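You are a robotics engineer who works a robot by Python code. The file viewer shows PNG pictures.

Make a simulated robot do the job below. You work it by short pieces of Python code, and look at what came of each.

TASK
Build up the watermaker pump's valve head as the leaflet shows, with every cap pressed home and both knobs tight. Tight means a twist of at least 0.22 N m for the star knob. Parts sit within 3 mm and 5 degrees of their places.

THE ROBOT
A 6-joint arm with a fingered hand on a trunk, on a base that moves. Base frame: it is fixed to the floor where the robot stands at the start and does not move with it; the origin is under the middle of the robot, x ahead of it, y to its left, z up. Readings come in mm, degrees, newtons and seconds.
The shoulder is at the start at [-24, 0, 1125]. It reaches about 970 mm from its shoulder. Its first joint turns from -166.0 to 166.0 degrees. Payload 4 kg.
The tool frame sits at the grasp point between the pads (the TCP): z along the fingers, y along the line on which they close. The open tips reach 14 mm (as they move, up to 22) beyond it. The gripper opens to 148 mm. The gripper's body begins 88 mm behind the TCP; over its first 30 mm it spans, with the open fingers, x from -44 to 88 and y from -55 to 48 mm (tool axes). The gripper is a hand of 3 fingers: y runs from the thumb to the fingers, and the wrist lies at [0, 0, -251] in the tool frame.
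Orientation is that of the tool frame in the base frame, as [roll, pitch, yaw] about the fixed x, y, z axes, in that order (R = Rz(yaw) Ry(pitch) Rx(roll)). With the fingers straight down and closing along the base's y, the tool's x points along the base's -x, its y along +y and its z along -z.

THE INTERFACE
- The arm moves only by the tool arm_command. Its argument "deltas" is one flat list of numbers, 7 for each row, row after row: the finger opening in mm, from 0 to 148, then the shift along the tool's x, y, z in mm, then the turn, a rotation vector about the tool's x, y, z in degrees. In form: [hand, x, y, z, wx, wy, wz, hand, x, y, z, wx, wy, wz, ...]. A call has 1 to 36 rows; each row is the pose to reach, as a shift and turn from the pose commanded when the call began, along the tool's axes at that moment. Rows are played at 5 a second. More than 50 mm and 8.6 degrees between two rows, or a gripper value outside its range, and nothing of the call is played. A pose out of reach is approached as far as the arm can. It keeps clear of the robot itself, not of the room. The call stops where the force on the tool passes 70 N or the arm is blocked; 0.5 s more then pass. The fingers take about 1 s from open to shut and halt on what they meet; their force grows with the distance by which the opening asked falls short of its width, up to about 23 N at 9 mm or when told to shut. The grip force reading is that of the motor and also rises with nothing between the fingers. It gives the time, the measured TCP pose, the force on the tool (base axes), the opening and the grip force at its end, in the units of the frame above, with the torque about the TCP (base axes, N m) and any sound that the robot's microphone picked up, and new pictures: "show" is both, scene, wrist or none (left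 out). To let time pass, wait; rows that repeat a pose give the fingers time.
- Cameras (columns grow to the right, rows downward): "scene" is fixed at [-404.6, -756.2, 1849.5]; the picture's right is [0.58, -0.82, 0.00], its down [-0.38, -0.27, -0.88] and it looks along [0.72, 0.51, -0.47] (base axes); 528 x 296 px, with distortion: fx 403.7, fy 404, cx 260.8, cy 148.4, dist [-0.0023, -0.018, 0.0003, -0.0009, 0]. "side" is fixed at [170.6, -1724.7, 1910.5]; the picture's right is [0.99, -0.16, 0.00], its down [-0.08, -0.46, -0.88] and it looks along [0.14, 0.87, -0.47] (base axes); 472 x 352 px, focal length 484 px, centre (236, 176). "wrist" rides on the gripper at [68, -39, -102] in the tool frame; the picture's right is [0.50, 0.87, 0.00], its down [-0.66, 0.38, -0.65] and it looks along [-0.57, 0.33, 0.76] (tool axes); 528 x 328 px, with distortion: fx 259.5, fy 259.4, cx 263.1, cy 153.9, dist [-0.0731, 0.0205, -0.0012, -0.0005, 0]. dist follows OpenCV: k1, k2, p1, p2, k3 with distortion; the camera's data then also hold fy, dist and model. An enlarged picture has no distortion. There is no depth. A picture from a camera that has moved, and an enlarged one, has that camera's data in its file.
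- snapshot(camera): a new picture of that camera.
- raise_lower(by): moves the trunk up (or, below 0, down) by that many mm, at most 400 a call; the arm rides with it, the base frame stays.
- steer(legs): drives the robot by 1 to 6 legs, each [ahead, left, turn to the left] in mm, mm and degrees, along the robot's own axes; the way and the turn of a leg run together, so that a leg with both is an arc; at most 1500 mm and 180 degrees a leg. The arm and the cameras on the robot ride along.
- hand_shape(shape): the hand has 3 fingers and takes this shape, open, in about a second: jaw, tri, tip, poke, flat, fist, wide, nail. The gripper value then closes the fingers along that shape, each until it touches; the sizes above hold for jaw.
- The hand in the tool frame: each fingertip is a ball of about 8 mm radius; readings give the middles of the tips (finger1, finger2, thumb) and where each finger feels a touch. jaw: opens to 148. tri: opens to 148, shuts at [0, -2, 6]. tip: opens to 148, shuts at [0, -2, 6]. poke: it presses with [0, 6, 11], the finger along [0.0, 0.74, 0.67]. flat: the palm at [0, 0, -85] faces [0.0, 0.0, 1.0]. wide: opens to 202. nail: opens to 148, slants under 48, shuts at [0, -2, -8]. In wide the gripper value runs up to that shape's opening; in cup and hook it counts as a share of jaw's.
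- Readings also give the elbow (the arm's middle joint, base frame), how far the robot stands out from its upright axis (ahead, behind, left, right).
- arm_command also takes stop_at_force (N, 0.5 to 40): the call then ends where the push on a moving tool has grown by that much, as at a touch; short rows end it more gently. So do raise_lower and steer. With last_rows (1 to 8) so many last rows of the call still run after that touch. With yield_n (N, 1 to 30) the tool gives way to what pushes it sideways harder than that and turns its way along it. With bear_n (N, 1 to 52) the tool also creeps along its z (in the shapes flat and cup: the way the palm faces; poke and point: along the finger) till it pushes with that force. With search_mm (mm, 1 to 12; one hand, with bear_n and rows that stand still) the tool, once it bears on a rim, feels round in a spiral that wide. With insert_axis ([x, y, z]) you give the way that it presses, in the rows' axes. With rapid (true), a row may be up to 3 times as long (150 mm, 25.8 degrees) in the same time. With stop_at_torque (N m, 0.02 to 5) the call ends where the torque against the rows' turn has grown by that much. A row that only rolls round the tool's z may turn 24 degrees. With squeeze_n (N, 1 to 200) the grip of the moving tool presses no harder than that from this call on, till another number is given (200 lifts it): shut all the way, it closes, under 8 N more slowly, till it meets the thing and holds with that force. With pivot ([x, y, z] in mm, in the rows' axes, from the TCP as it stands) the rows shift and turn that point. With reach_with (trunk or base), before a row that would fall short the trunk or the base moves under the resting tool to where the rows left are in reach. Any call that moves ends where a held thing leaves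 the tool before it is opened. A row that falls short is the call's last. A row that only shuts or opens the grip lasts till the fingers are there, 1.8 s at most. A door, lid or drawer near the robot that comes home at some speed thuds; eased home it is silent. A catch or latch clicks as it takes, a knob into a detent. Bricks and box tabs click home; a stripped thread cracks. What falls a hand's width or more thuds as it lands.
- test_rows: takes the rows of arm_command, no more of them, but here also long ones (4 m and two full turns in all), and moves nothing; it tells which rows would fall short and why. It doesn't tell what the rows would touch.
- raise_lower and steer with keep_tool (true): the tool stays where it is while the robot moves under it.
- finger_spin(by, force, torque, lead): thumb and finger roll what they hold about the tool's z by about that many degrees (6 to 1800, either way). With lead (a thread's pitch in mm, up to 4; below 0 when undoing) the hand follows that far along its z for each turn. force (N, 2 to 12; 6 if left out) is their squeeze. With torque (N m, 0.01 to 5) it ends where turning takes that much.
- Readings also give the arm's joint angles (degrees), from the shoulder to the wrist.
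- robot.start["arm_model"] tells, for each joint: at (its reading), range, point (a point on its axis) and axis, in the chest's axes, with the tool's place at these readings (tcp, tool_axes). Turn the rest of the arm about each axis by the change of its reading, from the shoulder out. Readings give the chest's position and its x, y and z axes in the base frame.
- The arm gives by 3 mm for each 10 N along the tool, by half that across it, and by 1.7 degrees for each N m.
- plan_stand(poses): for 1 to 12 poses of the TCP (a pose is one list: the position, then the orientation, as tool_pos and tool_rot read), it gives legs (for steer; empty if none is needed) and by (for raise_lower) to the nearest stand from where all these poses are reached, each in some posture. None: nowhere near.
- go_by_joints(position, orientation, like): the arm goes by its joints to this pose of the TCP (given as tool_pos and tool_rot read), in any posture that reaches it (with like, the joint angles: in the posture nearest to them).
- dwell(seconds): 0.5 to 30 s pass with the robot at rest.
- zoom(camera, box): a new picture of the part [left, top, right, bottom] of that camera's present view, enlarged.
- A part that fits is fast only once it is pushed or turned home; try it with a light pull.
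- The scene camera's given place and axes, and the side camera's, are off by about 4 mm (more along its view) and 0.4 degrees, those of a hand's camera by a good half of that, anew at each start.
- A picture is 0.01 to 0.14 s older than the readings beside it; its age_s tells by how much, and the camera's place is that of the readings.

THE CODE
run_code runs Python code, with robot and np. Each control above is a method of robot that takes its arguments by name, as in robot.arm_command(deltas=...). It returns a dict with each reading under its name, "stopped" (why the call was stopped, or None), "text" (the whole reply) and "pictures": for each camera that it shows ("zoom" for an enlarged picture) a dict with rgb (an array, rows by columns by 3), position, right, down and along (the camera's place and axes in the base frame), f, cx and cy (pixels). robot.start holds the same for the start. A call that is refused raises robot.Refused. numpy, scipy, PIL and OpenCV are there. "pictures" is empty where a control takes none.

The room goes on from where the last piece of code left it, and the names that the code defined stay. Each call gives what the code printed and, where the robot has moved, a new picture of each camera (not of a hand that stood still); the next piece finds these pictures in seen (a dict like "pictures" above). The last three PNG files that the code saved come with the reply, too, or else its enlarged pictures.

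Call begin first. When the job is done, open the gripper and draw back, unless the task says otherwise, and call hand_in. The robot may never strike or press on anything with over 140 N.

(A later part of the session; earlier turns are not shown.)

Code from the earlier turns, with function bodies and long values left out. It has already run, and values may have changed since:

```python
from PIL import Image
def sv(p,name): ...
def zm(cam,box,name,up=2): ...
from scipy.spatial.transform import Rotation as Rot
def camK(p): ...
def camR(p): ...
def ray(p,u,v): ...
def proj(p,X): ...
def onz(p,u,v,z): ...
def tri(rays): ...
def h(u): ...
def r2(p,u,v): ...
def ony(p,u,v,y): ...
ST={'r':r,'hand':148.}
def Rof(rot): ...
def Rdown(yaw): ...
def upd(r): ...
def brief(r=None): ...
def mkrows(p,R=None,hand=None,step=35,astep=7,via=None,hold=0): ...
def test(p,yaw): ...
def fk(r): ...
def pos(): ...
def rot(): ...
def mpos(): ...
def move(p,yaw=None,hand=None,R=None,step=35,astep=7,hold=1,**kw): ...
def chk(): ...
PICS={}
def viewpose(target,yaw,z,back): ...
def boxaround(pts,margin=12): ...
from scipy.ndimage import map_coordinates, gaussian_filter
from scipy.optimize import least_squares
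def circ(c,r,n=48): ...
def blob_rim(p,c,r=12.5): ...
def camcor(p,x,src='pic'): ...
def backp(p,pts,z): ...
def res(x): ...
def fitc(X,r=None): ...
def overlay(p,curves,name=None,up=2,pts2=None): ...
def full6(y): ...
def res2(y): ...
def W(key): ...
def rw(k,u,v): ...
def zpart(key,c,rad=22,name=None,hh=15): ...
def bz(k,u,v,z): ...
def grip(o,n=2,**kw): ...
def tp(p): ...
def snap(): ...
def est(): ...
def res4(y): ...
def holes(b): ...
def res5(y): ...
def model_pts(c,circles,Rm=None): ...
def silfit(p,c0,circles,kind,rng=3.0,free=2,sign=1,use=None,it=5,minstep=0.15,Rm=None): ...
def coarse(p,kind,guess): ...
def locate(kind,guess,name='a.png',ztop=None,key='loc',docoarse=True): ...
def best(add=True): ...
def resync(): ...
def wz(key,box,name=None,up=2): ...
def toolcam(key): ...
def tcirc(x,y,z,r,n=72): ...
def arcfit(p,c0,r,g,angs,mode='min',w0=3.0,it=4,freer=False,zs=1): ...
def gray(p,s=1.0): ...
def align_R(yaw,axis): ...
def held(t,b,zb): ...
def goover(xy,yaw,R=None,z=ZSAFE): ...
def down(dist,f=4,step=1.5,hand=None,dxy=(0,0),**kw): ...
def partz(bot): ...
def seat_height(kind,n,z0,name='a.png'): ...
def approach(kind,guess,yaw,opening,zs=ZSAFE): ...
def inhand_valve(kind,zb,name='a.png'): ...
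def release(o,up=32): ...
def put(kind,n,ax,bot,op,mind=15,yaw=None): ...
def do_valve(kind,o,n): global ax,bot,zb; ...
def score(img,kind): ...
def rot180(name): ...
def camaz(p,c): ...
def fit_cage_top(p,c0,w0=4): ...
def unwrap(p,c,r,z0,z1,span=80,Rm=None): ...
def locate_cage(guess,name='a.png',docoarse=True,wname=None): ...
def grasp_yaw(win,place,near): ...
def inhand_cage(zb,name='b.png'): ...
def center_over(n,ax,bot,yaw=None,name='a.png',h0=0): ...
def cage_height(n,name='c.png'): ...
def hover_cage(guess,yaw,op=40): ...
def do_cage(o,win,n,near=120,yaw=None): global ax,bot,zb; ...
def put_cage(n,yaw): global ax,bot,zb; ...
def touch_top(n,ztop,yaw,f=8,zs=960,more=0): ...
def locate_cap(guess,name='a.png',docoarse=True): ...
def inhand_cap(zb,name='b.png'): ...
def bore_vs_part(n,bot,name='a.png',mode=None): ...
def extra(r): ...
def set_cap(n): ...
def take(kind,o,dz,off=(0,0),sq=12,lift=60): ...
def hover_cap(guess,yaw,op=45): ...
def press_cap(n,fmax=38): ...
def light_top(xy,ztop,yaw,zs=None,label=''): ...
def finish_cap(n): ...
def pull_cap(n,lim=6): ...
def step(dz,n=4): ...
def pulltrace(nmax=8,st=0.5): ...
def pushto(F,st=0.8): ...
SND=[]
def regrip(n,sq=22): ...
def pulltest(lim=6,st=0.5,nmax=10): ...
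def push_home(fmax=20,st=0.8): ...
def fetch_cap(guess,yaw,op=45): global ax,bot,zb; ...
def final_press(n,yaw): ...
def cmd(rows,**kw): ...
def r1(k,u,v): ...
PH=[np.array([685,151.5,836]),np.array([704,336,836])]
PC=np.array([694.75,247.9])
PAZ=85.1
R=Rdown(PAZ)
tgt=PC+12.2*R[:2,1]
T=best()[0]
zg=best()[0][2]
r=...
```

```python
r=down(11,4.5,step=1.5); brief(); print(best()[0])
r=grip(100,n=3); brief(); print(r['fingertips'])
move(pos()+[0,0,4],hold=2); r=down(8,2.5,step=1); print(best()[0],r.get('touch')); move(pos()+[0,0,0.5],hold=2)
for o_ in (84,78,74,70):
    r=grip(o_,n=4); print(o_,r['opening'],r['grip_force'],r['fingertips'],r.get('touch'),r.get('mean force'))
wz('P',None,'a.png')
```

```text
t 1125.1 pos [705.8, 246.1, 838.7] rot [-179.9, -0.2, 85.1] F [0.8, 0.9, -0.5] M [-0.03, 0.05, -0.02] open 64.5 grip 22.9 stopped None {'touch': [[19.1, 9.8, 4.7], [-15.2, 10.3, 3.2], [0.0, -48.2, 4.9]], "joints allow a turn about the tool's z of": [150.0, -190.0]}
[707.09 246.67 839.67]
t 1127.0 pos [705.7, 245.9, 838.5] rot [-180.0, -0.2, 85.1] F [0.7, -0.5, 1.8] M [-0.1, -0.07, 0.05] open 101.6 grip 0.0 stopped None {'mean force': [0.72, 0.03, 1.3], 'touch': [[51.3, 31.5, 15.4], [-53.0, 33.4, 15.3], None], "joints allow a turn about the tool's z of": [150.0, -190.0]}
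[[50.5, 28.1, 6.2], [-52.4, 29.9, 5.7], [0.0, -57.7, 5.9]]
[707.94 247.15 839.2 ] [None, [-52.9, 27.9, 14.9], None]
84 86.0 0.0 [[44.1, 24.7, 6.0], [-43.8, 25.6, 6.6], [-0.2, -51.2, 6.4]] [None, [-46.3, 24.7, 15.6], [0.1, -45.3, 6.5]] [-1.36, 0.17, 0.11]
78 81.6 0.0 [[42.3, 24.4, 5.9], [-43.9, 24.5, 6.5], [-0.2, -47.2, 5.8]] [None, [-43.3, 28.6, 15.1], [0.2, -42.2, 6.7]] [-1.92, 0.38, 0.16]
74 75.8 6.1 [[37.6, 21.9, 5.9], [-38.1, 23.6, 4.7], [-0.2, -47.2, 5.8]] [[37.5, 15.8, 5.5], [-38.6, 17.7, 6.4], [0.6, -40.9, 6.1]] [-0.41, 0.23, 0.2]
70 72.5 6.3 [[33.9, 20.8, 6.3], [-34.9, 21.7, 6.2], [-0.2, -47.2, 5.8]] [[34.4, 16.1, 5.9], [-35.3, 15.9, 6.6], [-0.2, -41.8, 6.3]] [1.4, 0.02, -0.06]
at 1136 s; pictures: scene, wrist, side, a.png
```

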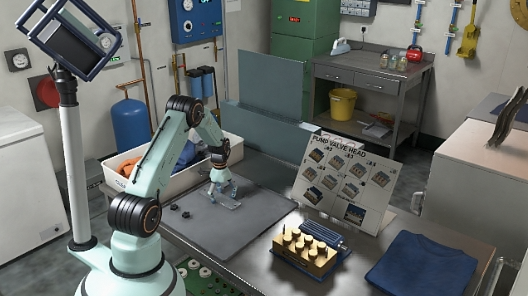

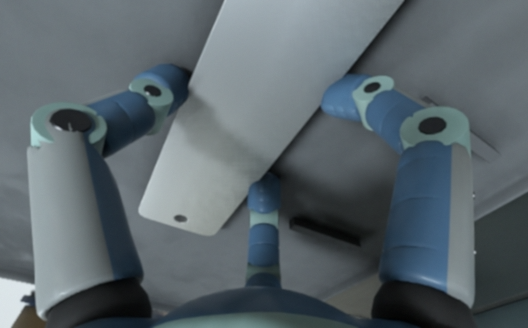

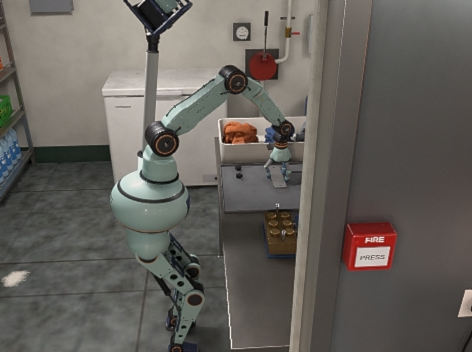

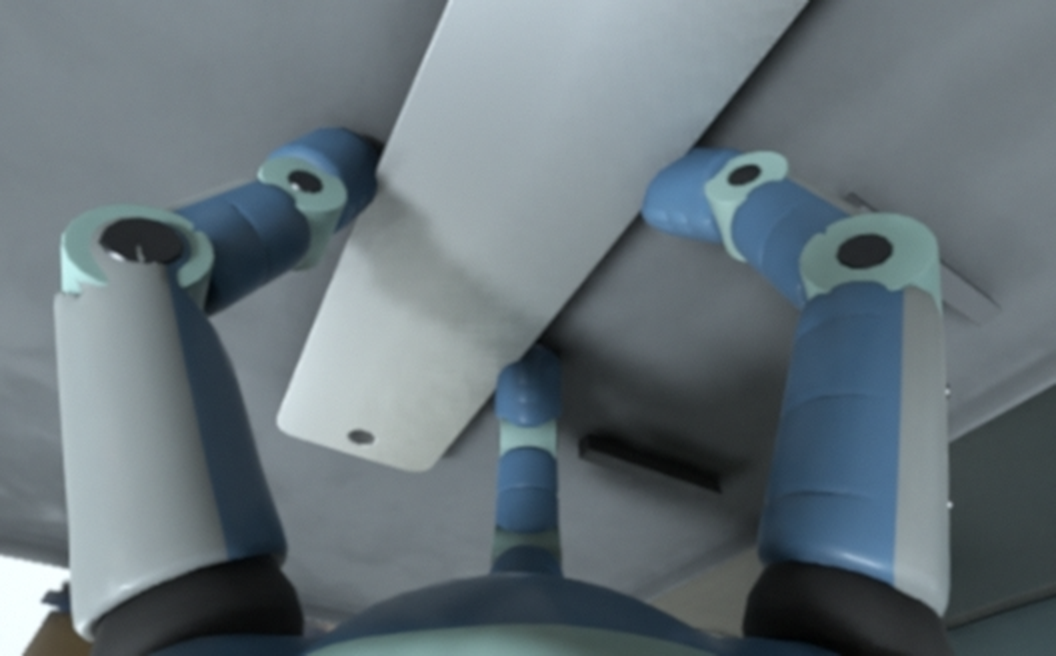

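```python
for o_ in (66,62,58,54):
    r=grip(o_,n=5); print(o_,r['opening'],r['grip_force'],r['fingertips'],r.get('touch'),r.get('mean force'))
    if r['grip_force']>16: break
```

```text
66 71.7 13.6 [[33.1, 19.5, 5.1], [-34.5, 19.9, 5.3], [-0.2, -47.2, 5.8]] [[32.8, 14.9, 4.4], [-34.8, 15.5, 4.4], [0.8, -43.3, 5.5]] [1.96, -0.23, 0.23]
62 70.3 22.1 [[32.1, 19.8, 5.7], [-32.2, 19.3, 5.3], [-0.2, -47.2, 5.8]] [[32.3, 14.8, 5.2], [-31.7, 15.1, 4.7], [0.3, -43.5, 6.1]] [1.82, -0.25, -0.1]
at 1139 s; pictures: scene, wrist, side
```

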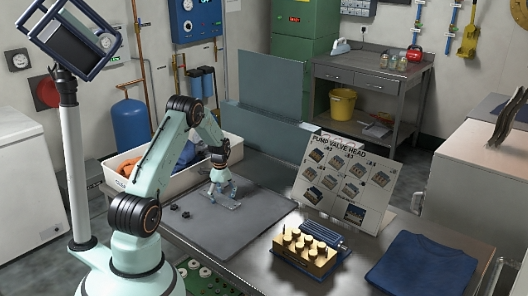

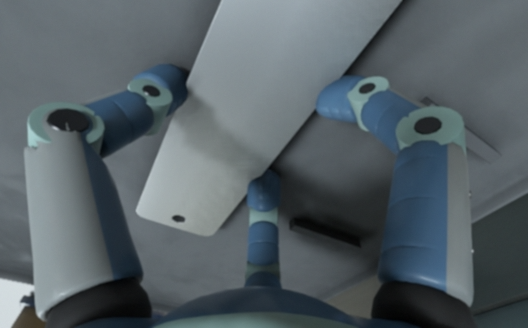

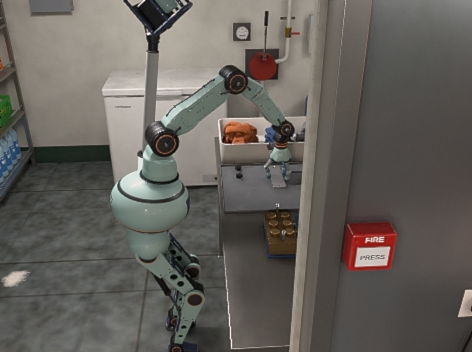

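```python
zg=best()[0][2]; print(zg); wz('pa',[120,0,420,245])
for i in range(2):
    r=cmd([[62,0,0,-1.5,0,0,0]]+[[62,0,0,-4,0,0,0]]*5); print(best()[0][2],r['mean force'],r['moment'],r['opening'],r['grip_force'],r.get('touch'),r['stopped'])
move(pos()+[0,0,40],step=10,hold=3); brief(); print(ST['r']['fingertips'])
wz('pb',[120,0,420,245]); wz('ph',[130,190,235,250])
def plate_pts(x):
    # x: centre(3) of top face in tool frame, rotvec deg(3)
    Rm=Rot.from_rotvec(np.radians(x[3:6])).as_matrix(); L=np.linspace(-98,98,50)
    e1=np.c_[L,0*L+29,0*L]; e2=np.c_[L,0*L-29,0*L]; w=np.linspace(-22,22,12); e3=np.c_[0*w-106,w,0*w]
    hs=[circ([s*94,0,0],5,24) for s in (-1,1)]
    return [e@Rm.T+x[:3] for e in [e1,e2,e3]+hs]
x0=np.array([0,-14,zg-836.4,0,0,0.])
ia=overlay(toolcam('pa'),plate_pts(x0),up=1); ib=overlay(toolcam('pb'),plate_pts(x0),up=1)
Image.fromarray(np.hstack([ia,ib])).save('a.png'); overlay(toolcam('ph'),plate_pts(x0),'b.png')
```

```text
838.9633999070212
842.3801497297512 [0.27, 0.14, -3.72] [-0.04, -0.04, 0.03] 70.4 22.2 [[31.6, 14.5, 4.9], [-32.2, 13.5, 4.8], [-0.2, -44.4, 5.8]] None
847.0760862273916 [0.06, -0.08, -3.91] [-0.03, -0.05, 0.0] 70.8 22.9 [[31.1, 13.9, 4.7], [-32.0, 14.0, 4.7], [0.0, -44.0, 5.7]] None
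STOPPED: stopped in row 10: the held thing left the tool; the commanded pose is now the measured one
t 1143.6 pos [707.6, 244.4, 889.8] rot [179.9, -0.1, 85.2] F [-0.1, 0.6, -0.3] M [0.01, 0.02, 0.01] open 61.3 grip 0.0 stopped stopped in row 10: the held thing left the tool; the commanded pose is now the measured one {'mean force': [-0.16, 0.02, -1.51], "joints allow a turn about the tool's z of": [150.0, -190.0], 'stopped in row 10': 'the held thing left the tool; the commanded pose is now the measured one'}
[[33.0, 18.3, 5.0], [-33.9, 18.7, 6.0], [-0.5, -39.2, 5.9]]
at 1144 s; pictures: scene, wrist, side, a.png, b.png
```

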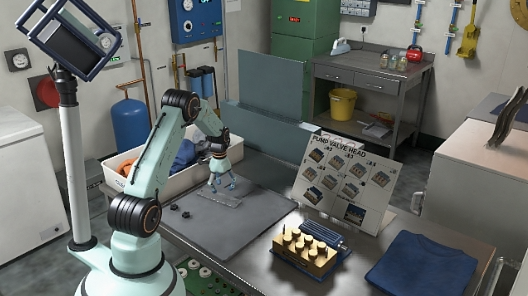

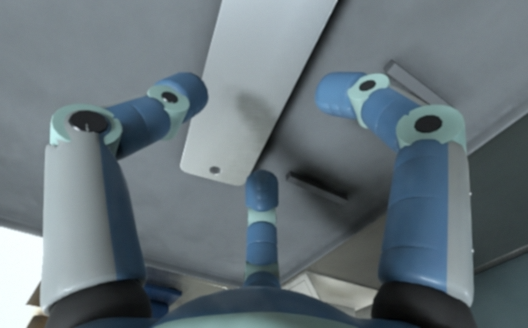

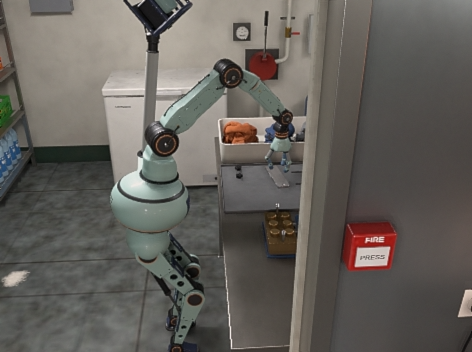

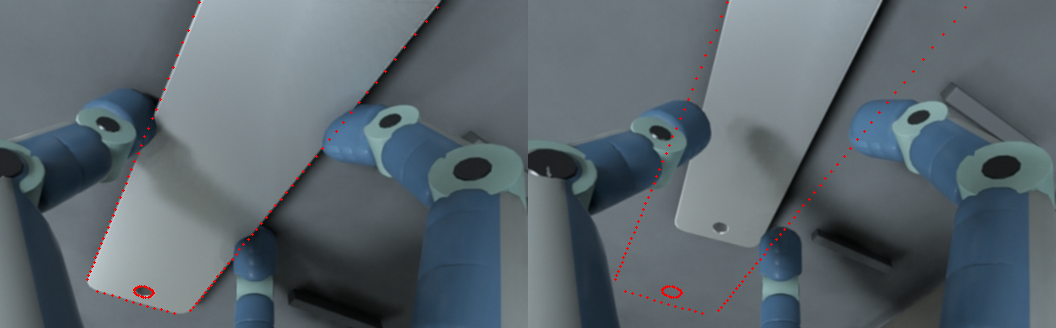

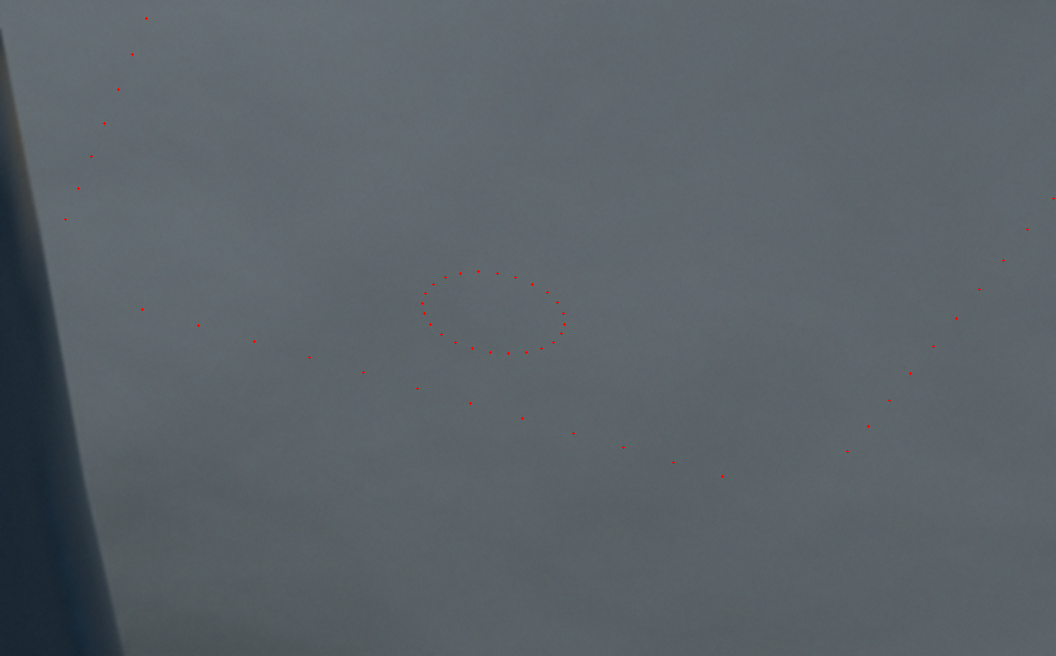

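```python
print(SND[-3:])
move([*pos()[:2],930]); grip(148,n=1); move([660,245,945],143,hold=2); wz('P',None,'a.png')
ims=[]
for i in (0,1):
    zpart('P%d'%i,PH[i]+[1,3,0],rad=36,hh=3); ims.append(np.asarray(PICS['P%d'%i]['rgb']))
Image.fromarray(np.hstack(ims).astype(np.uint8)).save('b.png')
```

```text
[(924.7, 'snap'), (960.5, 'snap'), (997.8, 'snap')]
at 1148 s; pictures: scene, wrist, side, a.png, b.png
```

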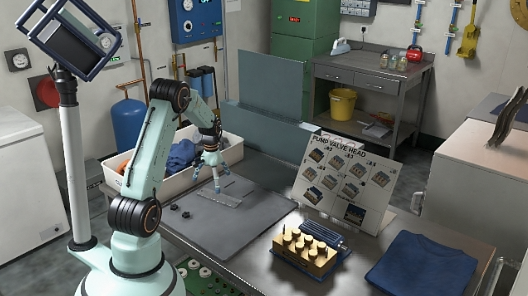

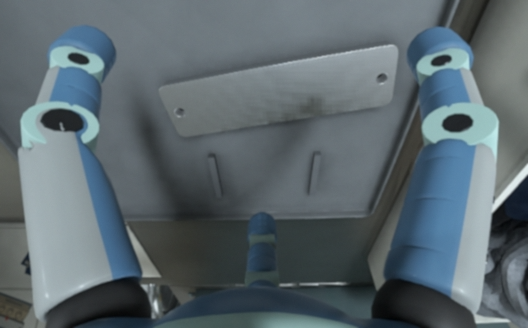

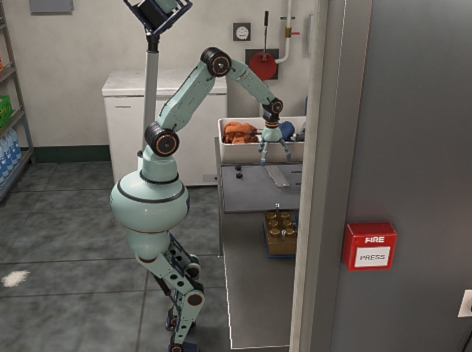

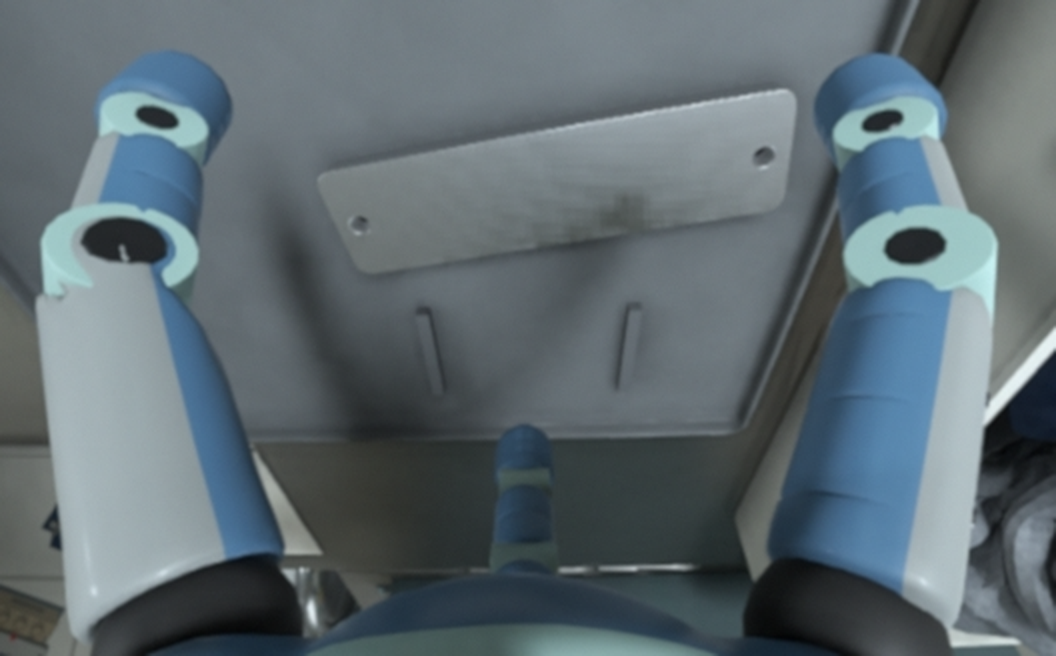

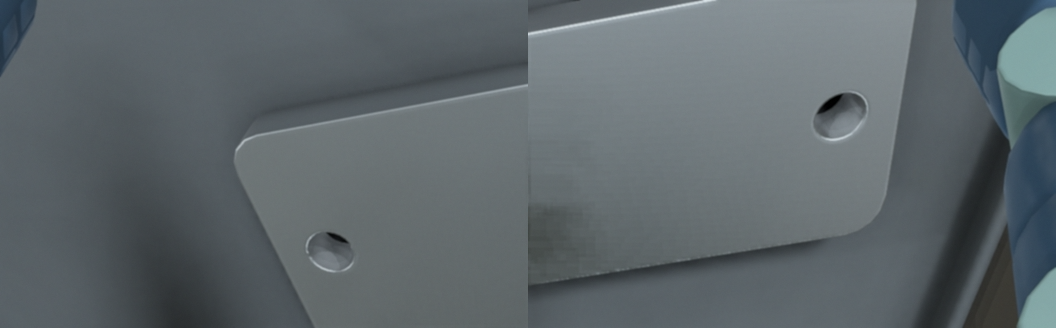

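```python
a=onz(W('P0'),330,251,836.4); b_=onz(W('P1'),840-528,116,836.4); PC=((a+b_)/2)[:2]; PAZ=np.degrees(np.arctan2(*(b_-a)[1::-1])); print(a,b_,np.linalg.norm(a-b_),PC,PAZ)
PWID=28.85; PEND=106.0
def plate_model():
    L=np.linspace(-96,60,70); w=np.linspace(-20,20,14); a=np.linspace(0,2*np.pi,24,endpoint=False)
    P=np.vstack([np.c_[L,0*L+PWID,0*L],np.c_[L,0*L-PWID,0*L],np.c_[0*w-PEND,w,0*w]])
    N=np.vstack([np.tile([0,1.,0],(70,1)),np.tile([0,-1.,0],(70,1)),np.tile([-1.,0,0],(14,1))])
    return P,N
def fit_plate(p,x0,w0=3,name=None):
    img=np.asarray(p['rgb']).astype(float); g=gaussian_filter(img.mean(2),0.7); Hh,Wd=g.shape; P,N=plate_model(); x=np.array(x0,float)
    blue=gaussian_filter(((img[...,2]-img[...,0])>35)*1.0,2.5)>0.05
    for k in range(5):
        Rm=Rot.from_rotvec(np.radians(x[3:])).as_matrix(); w=max(w0*0.55**k,0.8); ss=np.linspace(-w,w,41); E=[];I=[];NN=[]
        for i in range(len(P)):
            L=proj(p,(P[i]+np.outer(ss,N[i]))@Rm.T+x[:3])
            if L.min()<1 or L[:,0].max()>Wd-2 or L[:,1].max()>Hh-2: continue
            if blue[int(L[20,1]),int(L[20,0])]: continue
            v=map_coordinates(g,[L[:,1],L[:,0]],order=1); dv=np.abs(gaussian_filter(np.gradient(v),1.0)); j=np.argmax(dv)
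            if not 0<j<40 or np.ptp(v)<8: continue
            tdir=np.cross([0,0,1.],N[i]); e=np.diff(proj(p,np.array([P[i],P[i]+tdir])@Rm.T+x[:3]),axis=0)[0]; e/=np.linalg.norm(e)
            E.append(L[j]); I.append(i); NN.append([e[1],-e[0]])
        E,NN=np.array(E),np.array(NN)
        def rs(y):
            Rm=Rot.from_rotvec(np.radians(y[3:])).as_matrix()
            return np.r_[np.sum((proj(p,P[I]@Rm.T+y[:3])-E)*NN,1),(y[3:5]-np.array(x0[3:5]))*0.15]
        s=least_squares(rs,x,loss='cauchy',f_scale=max(0.4,2*0.55**k)); x=s.x
    if name: overlay(p,plate_pts(x),name,pts2=E)
    return x,len(E),float(np.median(np.abs(s.fun)))
print(fit_plate(toolcam('pa'),x0,name='b.png'))
R=Rdown(PAZ); tgt=PC+13.5*R[:2,1]
move([*tgt,900],PAZ); grip(104,n=2); resync(); move([*tgt,858],PAZ,hold=2)
T=best()[0]; r=down(24,3,step=2,dxy=tgt-T[:2]); brief(); print(best()[0])
wz('pa',[120,0,420,245]); xp=fit_plate(toolcam('pa'),[0,-13.5,2.6,0,0,0],name='a.png'); print(xp)
```

```text
[703.82 161.18 836.4 ] [691.77 348.81 836.4 ] 188.01748579340935 [697.79 255.  ] 93.67428858022527
(array([  1.45, -14.06,   2.68,  -0.14,  -0.29,   0.02]), 123, 0.09507602088238468)
t 1155.8 pos [711.9, 254.8, 838.5] rot [179.9, -0.3, 93.7] F [0.1, 0.8, 0.8] M [-0.03, 0.0, -0.01] open 104.7 grip 0.0 stopped stopped in row 11: the force on the tool changed by as much as was asked; the commanded pose now lies on the row's line, as far along as the tool got {'touch': [None, [-55.1, 28.8, 15.5], None], "joints allow a turn about the tool's z of": [160.0, -180.0], 'stopped in row 11': "the force on the tool changed by as much as was asked; the commanded pose now lies on the row's line, as far along as the tool got"}
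[711.81 255.55 839.5 ]
(array([  1.71, -14.33,   2.87,   0.27,  -0.63,   0.1 ]), 146, 0.09009217379453871)
at 1156 s; pictures: scene, wrist, side, b.png, a.png
```

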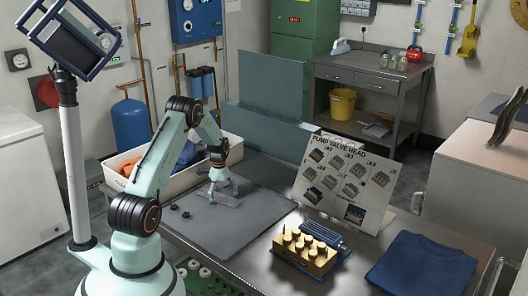

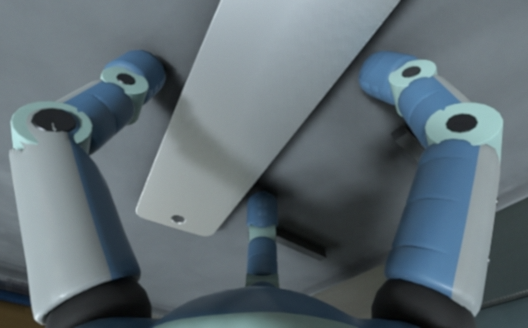

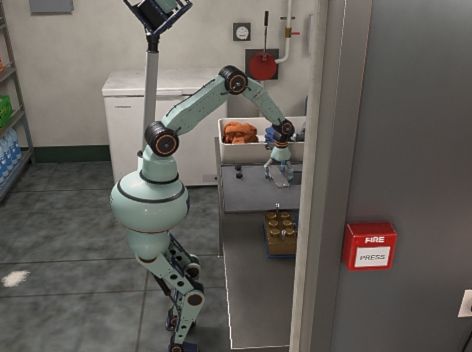

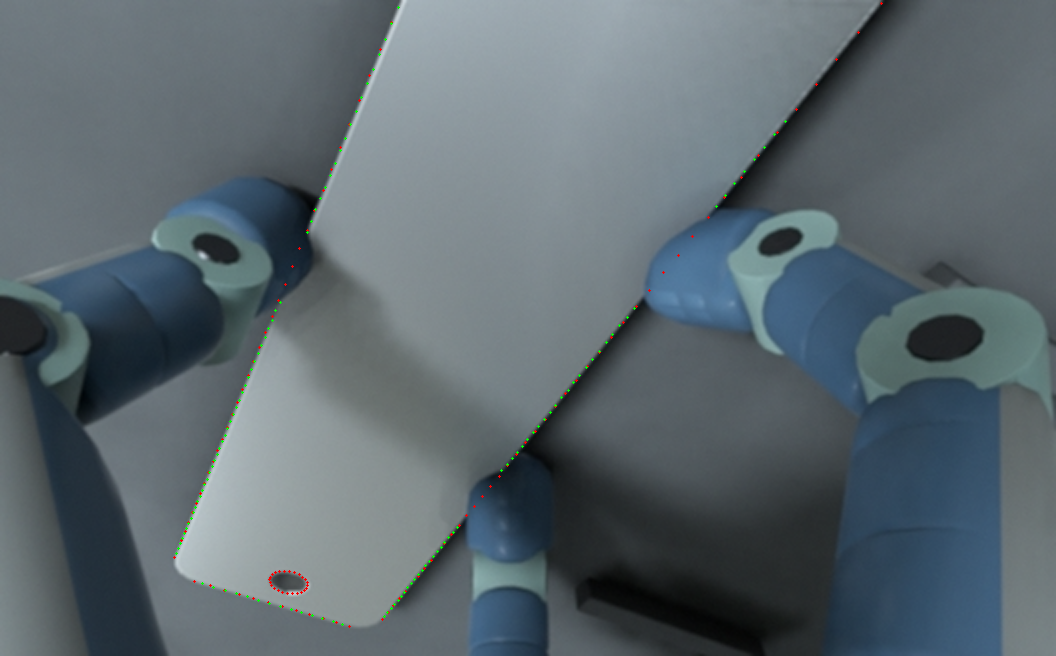

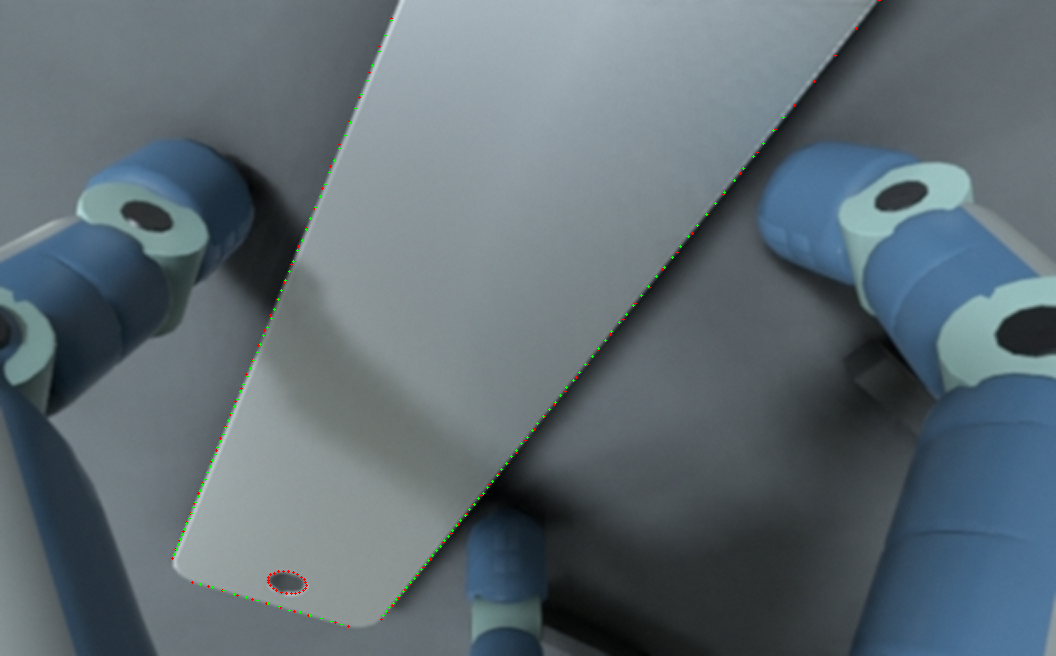

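```python
def watch(N,o_,x):
    for i in range(N):
        r=grip(o_,n=5); wz('pb',[120,0,420,245]); x,ne,rs_=fit_plate(toolcam('pb'),x)
        print(r['time_s'],x,'F',r['mean force'][2],'g',r['grip_force'],r['opening'],[t and t[2] for t in r.get('touch',[])],[t[2] for t in r['fingertips']],r['stopped'] or '')
        if r['stopped']: break
    return x
cmd([[104,0,0,1.0,0,0,0]]*4); print(ST['r']['mean force'])
for o_ in (84,74,66,62): r=grip(o_,n=3)
x=watch(1,62,xp[0])
move(pos()+[0,0,6.5],step=3,hold=0); x=watch(8,62,x)
```

```text
[-0.05, 0.79, 2.28]
1162.9 [  1.56 -16.76   2.14  -0.07  -0.61  -0.22] F 0.4 g 19.6 69.8 [4.2, 5.1, 5.7] [3.9, 4.6, 6.2] 
1165.5 [  1.51 -18.25   2.5   -0.52  -0.54  -0.36] F -3.57 g 20.9 70.2 [4.0, 5.2, 6.0] [4.6, 5.2, 5.7] 
1166.6 [  1.55 -18.25   2.48  -0.5   -0.52  -0.36] F -4.04 g 21.6 70.2 [4.8, 4.8, 6.5] [4.6, 5.2, 5.7] 
1167.7 [  1.55 -18.25   2.46  -0.42  -0.52  -0.36] F -3.87 g 21.8 70.2 [4.0, 4.8, 6.6] [4.6, 5.2, 5.7] 
1168.8 [  1.46 -18.26   2.51  -0.56  -0.52  -0.36] F -3.86 g 21.2 70.2 [3.4, 5.0, 5.8] [4.6, 5.2, 5.7] 
1169.9 [  1.41 -18.26   2.55  -0.65  -0.53  -0.36] F -3.64 g 20.7 70.2 [3.7, 5.0, 6.3] [4.6, 5.2, 5.7] 
1171.0 [  1.32 -18.23   2.62  -0.64  -0.62  -0.34] F -4.0 g 20.6 70.1 [4.2, 4.7, 5.9] [4.6, 5.2, 5.7] 
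1172.1 [  1.59 -18.22   2.61  -0.5   -0.78  -0.33] F -3.9 g 20.3 70.0 [5.4, 5.9, 5.5] [4.6, 5.2, 5.7] 
1173.2 [  1.63 -18.15   2.58  -0.39  -0.71  -0.26] F -3.92 g 20.6 70.0 [4.7, 5.0, 6.0] [4.6, 5.2, 5.7]
at 1173 s; pictures: scene, wrist, side, 1739_zoom.png, 1742_zoom.png, 1745_zoom.png
```

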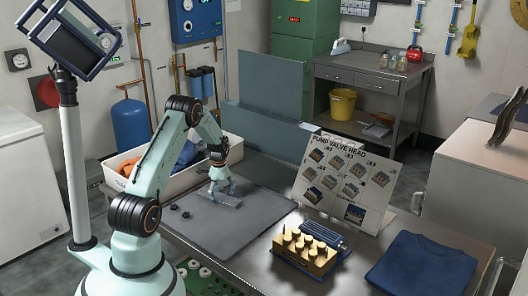

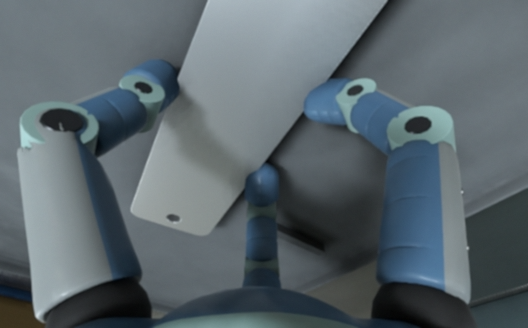

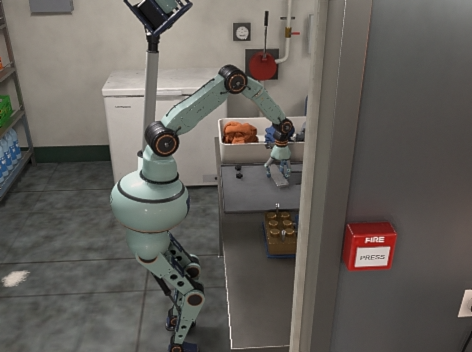

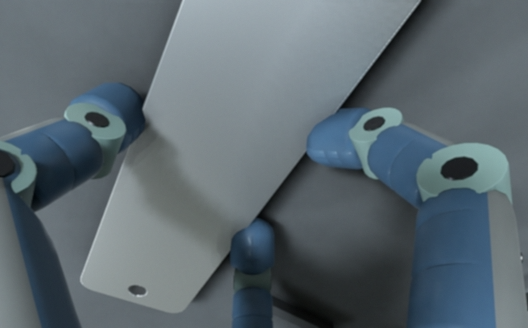

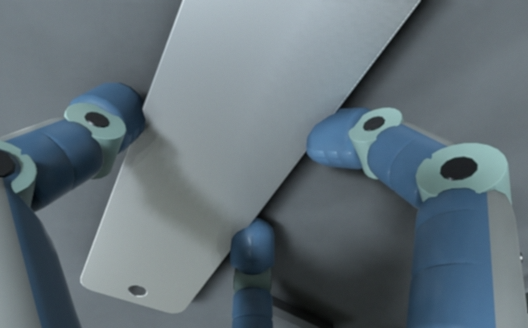

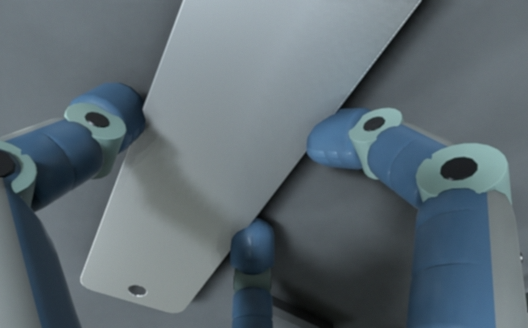

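```python
RB=[bz('P',u,v,831.5)[:2] for u,v in [(422,313),(437,392),(634,309),(623,386)]]; print(RB)
print('far rim',[bz('P',u,v,833)[:2] for u,v in [(300,437),(600,432),(720,430)]])
print(tri([rw('P',422,313),rw('k1',420,137)]),tri([rw('P',634,309),rw('k1',536,273)]))
```

```text
[array([766.58, 174.67]), array([834.85, 166.77]), array([778.49, 292.88]), array([844.16, 286.81])]
far rim [array([870.93,  56.73]), array([890.34, 270.62]), array([900.18, 355.6 ])]
(array([768.79, 173.66, 828.84]), [0.05, 0.05]) (array([780.18, 292.95, 828.97]), [0.54, 0.54])
at 1173 s; pictures: none, as the robot has not moved
```

```python
def plate_world(x):
    T,Rt=best(); Rm=Rot.from_rotvec(np.radians(x[3:])).as_matrix(); return T+Rt@x[:3],Rt@Rm
print(plate_world(x)[0])
dz=836.4+11.5-plate_world(x)[0][2]
move(pos()+[0,0,dz],step=3,hold=0); x=watch(1,62,x)
R=Rdown(84.3); tgt=np.array([800,230.7])-(R@x[:3])[:2]; resync()
r=move([*tgt,pos()[2]],84.3,step=9,astep=2,hold=0); x=watch(1,62,x); print(plate_world(x)[0])
if not r['stopped']:
    r=down(9,3,step=1); brief(); print(plate_world(x)[0]); x=watch(1,62,x)
```

```text
[693.67 256.69 841.63]
1175.5 [  1.38 -18.14   2.65  -0.44  -0.67  -0.25] F -3.76 g 20.9 70.0 [4.1, 5.5, 6.2] [4.6, 5.2, 5.7] 
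1180.0 [  0.87 -18.15   2.75  -0.62  -0.53  -0.32] F -4.0 g 20.5 69.9 [5.3, 4.7, 6.2] [4.6, 5.2, 5.7] 
[801.13 230.2  849.09]
t 1182.0 pos [818.8, 226.2, 846.5] rot [-179.7, 0.0, 84.3] F [-1.3, 0.1, -2.2] M [0.02, 0.02, 0.0] open 69.9 grip 20.6 stopped stopped in row 7: the force on the tool changed by as much as was asked; the commanded pose now lies on the row's line, as far along as the tool got {'touch': [[26.5, 10.0, 4.2], [-28.5, 11.2, 5.2], [-0.3, -47.1, 6.0]], "joints allow a turn about the tool's z of": [150.0, -190.0], 'stopped in row 7': "the force on the tool changed by as much as was asked; the commanded pose now lies on the row's line, as far along as the tool got"}
[800.56 229.96 844.12]
1183.1 [  1.01 -18.19   2.61  -0.46  -0.09  -0.36] F -2.39 g 20.3 69.9 [3.5, 5.3, 5.9] [3.9, 5.2, 5.7]
at 1183 s; pictures: scene, wrist, side, 1752_zoom.png, 1757_zoom.png, 1764_zoom.png
```

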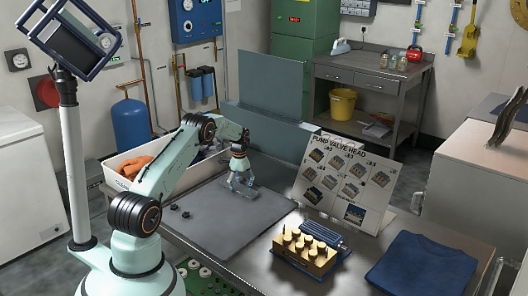

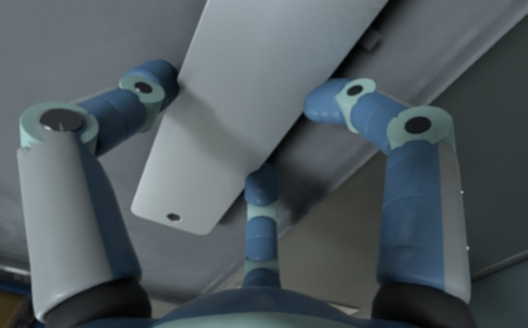

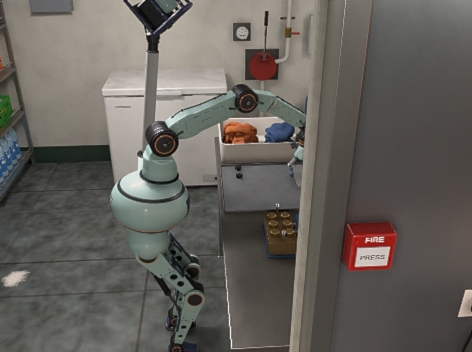

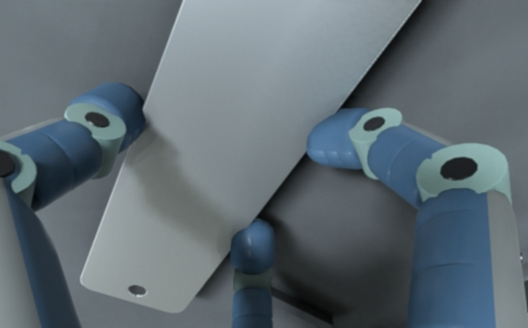

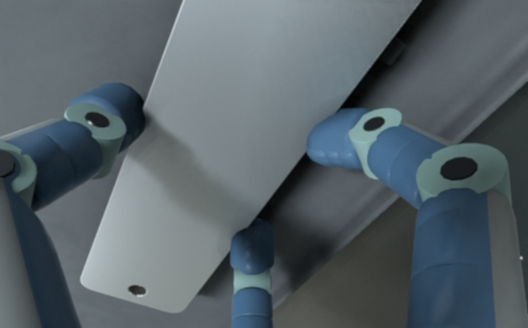

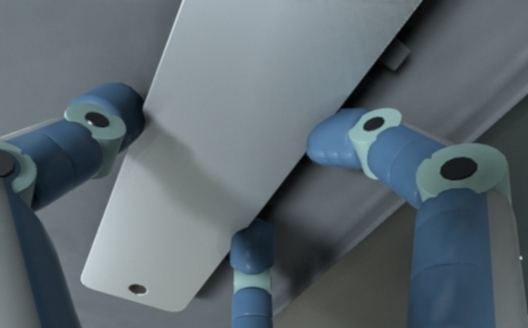

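```python
r=cmd([[62,0,0,1.0,0,0,0]]*4); print(r['mean force'])
r=grip(96,n=3); brief()
wz('pb',[120,0,420,245]); x,_,_=fit_plate(toolcam('pb'),x); print(x)
move(pos()+rot()@[x[0]-1.0,x[1]+13.5,0],hold=2); r=grip(88,n=2)
r=down(x[2]+1.6,3,step=1); brief()
wz('pb',[120,0,420,245]); x,_,_=fit_plate(toolcam('pb'),[1,-13.5,-1.5,0,0,0]); print(x)
for o_ in (80,74,66,61): r=grip(o_,n=3)
x=watch(1,61,x)
move(pos()+[0,0,7],step=3,hold=0); x=watch(3,61,x)
```

```text
[1.13, 0.92, -0.69]
t 1186.5 pos [816.2, 227.9, 846.8] rot [-179.7, 0.1, 84.3] F [-0.8, 0.6, 0.3] M [-0.02, 0.04, -0.01] open 97.3 grip 0.0 stopped None {'mean force': [0.22, 0.03, -0.32], "joints allow a turn about the tool's z of": [150.0, -190.0]}
[  1.13 -18.14   2.53  -0.33  -0.01  -0.23]
t 1189.5 pos [811.7, 227.6, 842.1] rot [-179.7, 0.1, 84.3] F [-0.2, 0.7, 0.8] M [-0.01, 0.0, -0.01] open 87.0 grip 0.1 stopped None {"joints allow a turn about the tool's z of": [150.0, -190.0]}
[  1.22 -13.54  -1.67  -0.35  -0.06  -0.22]
1195.4 [  0.73 -15.86  -2.26  -0.29  -0.02   0.36] F -0.08 g 22.8 69.7 [5.0, 4.6, 5.8] [5.7, 4.2, 5.8] 
1198.3 [  0.14 -16.45  -1.83  -0.98  -0.09   0.74] F -3.91 g 23.3 70.2 [5.0, 3.6, 5.9] [5.7, 4.2, 5.8] 
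1199.3 [  0.24 -16.75  -2.08  -0.67   0.11   0.46] F -3.92 g 23.5 70.6 [4.7, 3.9, 6.3] [5.7, 3.8, 5.8] 
1200.4 [  0.03 -16.75  -1.99  -0.83   0.15   0.47] F -3.91 g 23.1 70.6 [5.1, 3.8, 6.0] [5.7, 3.8, 5.8]
at 1200 s; pictures: scene, wrist, side, 1785_zoom.png, 1788_zoom.png, 1791_zoom.png
```

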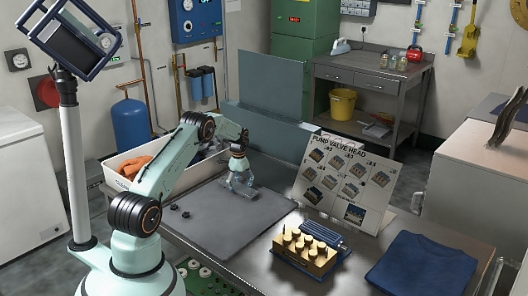

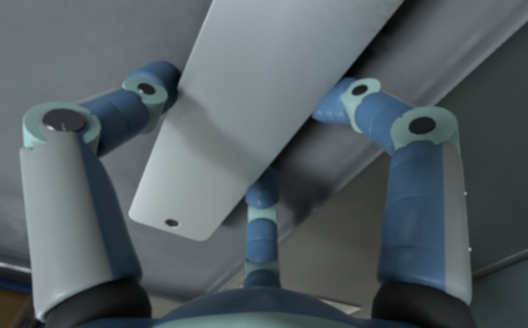

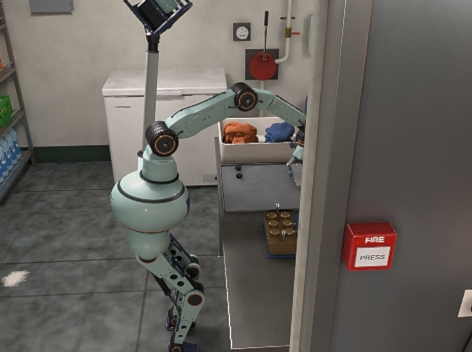

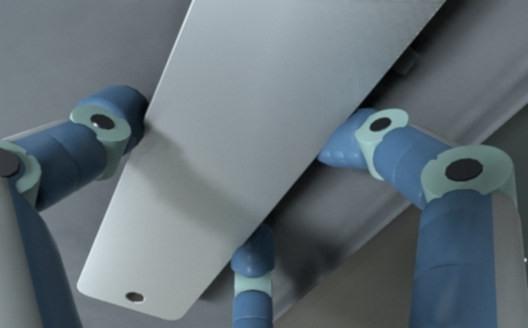

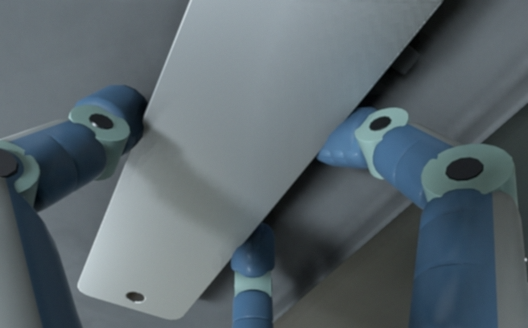

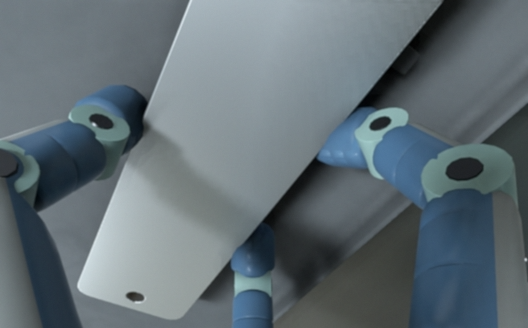

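```python
resync()
r=move([630,110,856],82.84,step=14,astep=2,hold=0); x=watch(1,61,x)
if not r['stopped']:
    r=move([630,110,875],step=6,hold=0); x=watch(1,61,x)
```

```text
1205.4 [ -0.36 -16.79  -1.68  -0.96   0.12   0.36] F -3.68 g 22.4 70.2 [5.5, 4.1, 5.5] [5.7, 3.8, 5.8] 
1208.0 [ -0.56 -16.77  -1.64  -0.94   0.15   0.36] F -3.56 g 23.5 70.2 [4.9, 3.8, 5.1] [5.7, 3.8, 5.8]
at 1208 s; pictures: scene, wrist, side, 1797_zoom.png, 1801_zoom.png
```

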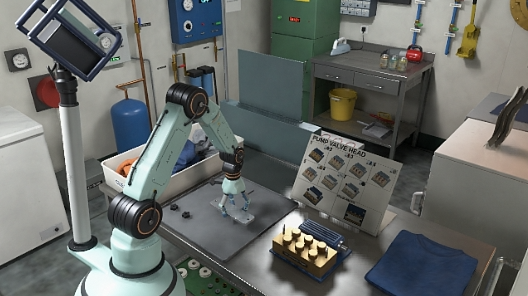

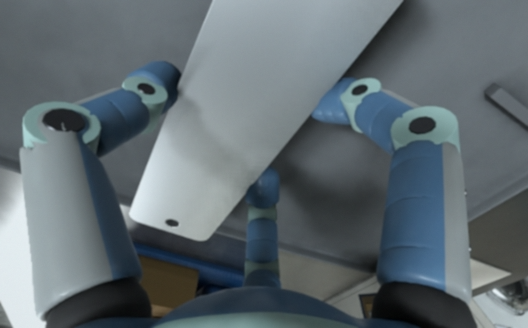

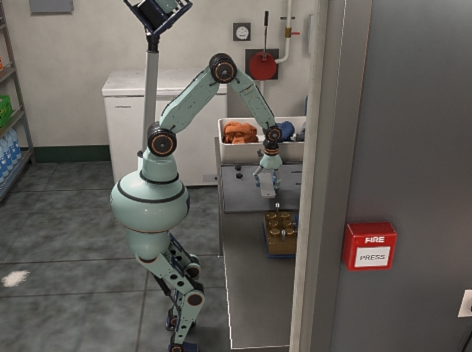

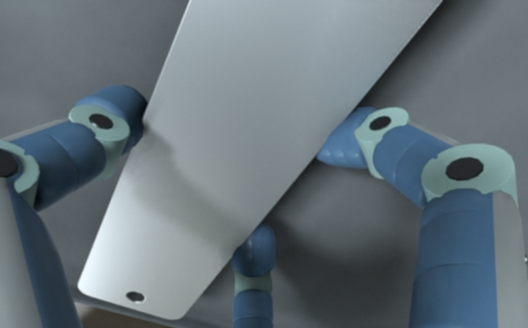

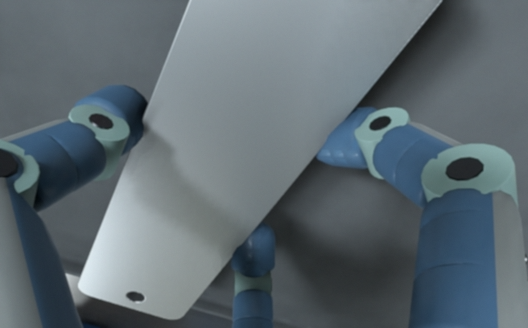

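```python
STUD={'L':np.array([598.8,-146.6,931.4]),'R':np.array([575.4,-333.1,931.4])}
SC=(STUD['L']+STUD['R'])/2; SAZ=np.degrees(np.arctan2(*(STUD['L']-STUD['R'])[1::-1])); print(SC,SAZ)
def plate_target(x,h):
    Rm=Rot.from_rotvec(np.radians(x[3:])).as_matrix(); R=Rdown(SAZ)@Rm.T
    return SC+[0,0,12+h]-R@x[:3],R
p_,R=plate_target(x,16)
r=move([620,60,p_[2]],R=R,step=9,astep=2,hold=0)
if not r['stopped']:
    r=move(p_,R=R,step=16,astep=2,hold=0); resync(); x=watch(1,61,x)
    p_,R=plate_target(x,8); r=move(p_,R=R,step=4,hold=2)
def plate_check(x):
    wz('pb',[120,0,420,245]); x,_,_=fit_plate(toolcam('pb'),x); C,Rp=plate_world(x)
    hL=C+Rp@[94,0,12]; hR=C+Rp@[-94,0,12]; print(x,'L',hL-STUD['L'],'R',hR-STUD['R'],'tilt',Rp[:2,2]*57.3)
    return x,hL,hR
x,hL,hR=plate_check(x)
wz('ph',[135,195,215,250]); overlay(toolcam('ph'),plate_pts(x),'a.png')
zm('side',[268,198,302,232],'b.png'); zm('scene',[275,215,335,262],'c.png')
```

```text
[ 587.1  -239.85  931.4 ] 82.84851734332035
1216.5 [ -0.87 -16.73  -1.37  -1.3    0.24   0.23] F -3.96 g 22.8 70.1 [4.7, 4.5, 6.5] [3.9, 3.8, 5.8] 
[ -0.63 -16.76  -1.43  -1.36   0.2    0.23] L [-0.66  1.53  7.45] R [0.35 1.37 7.55] tilt [ 0.05 -0.04]
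at 1217 s; pictures: scene, wrist, side, a.png, b.png, c.png
```

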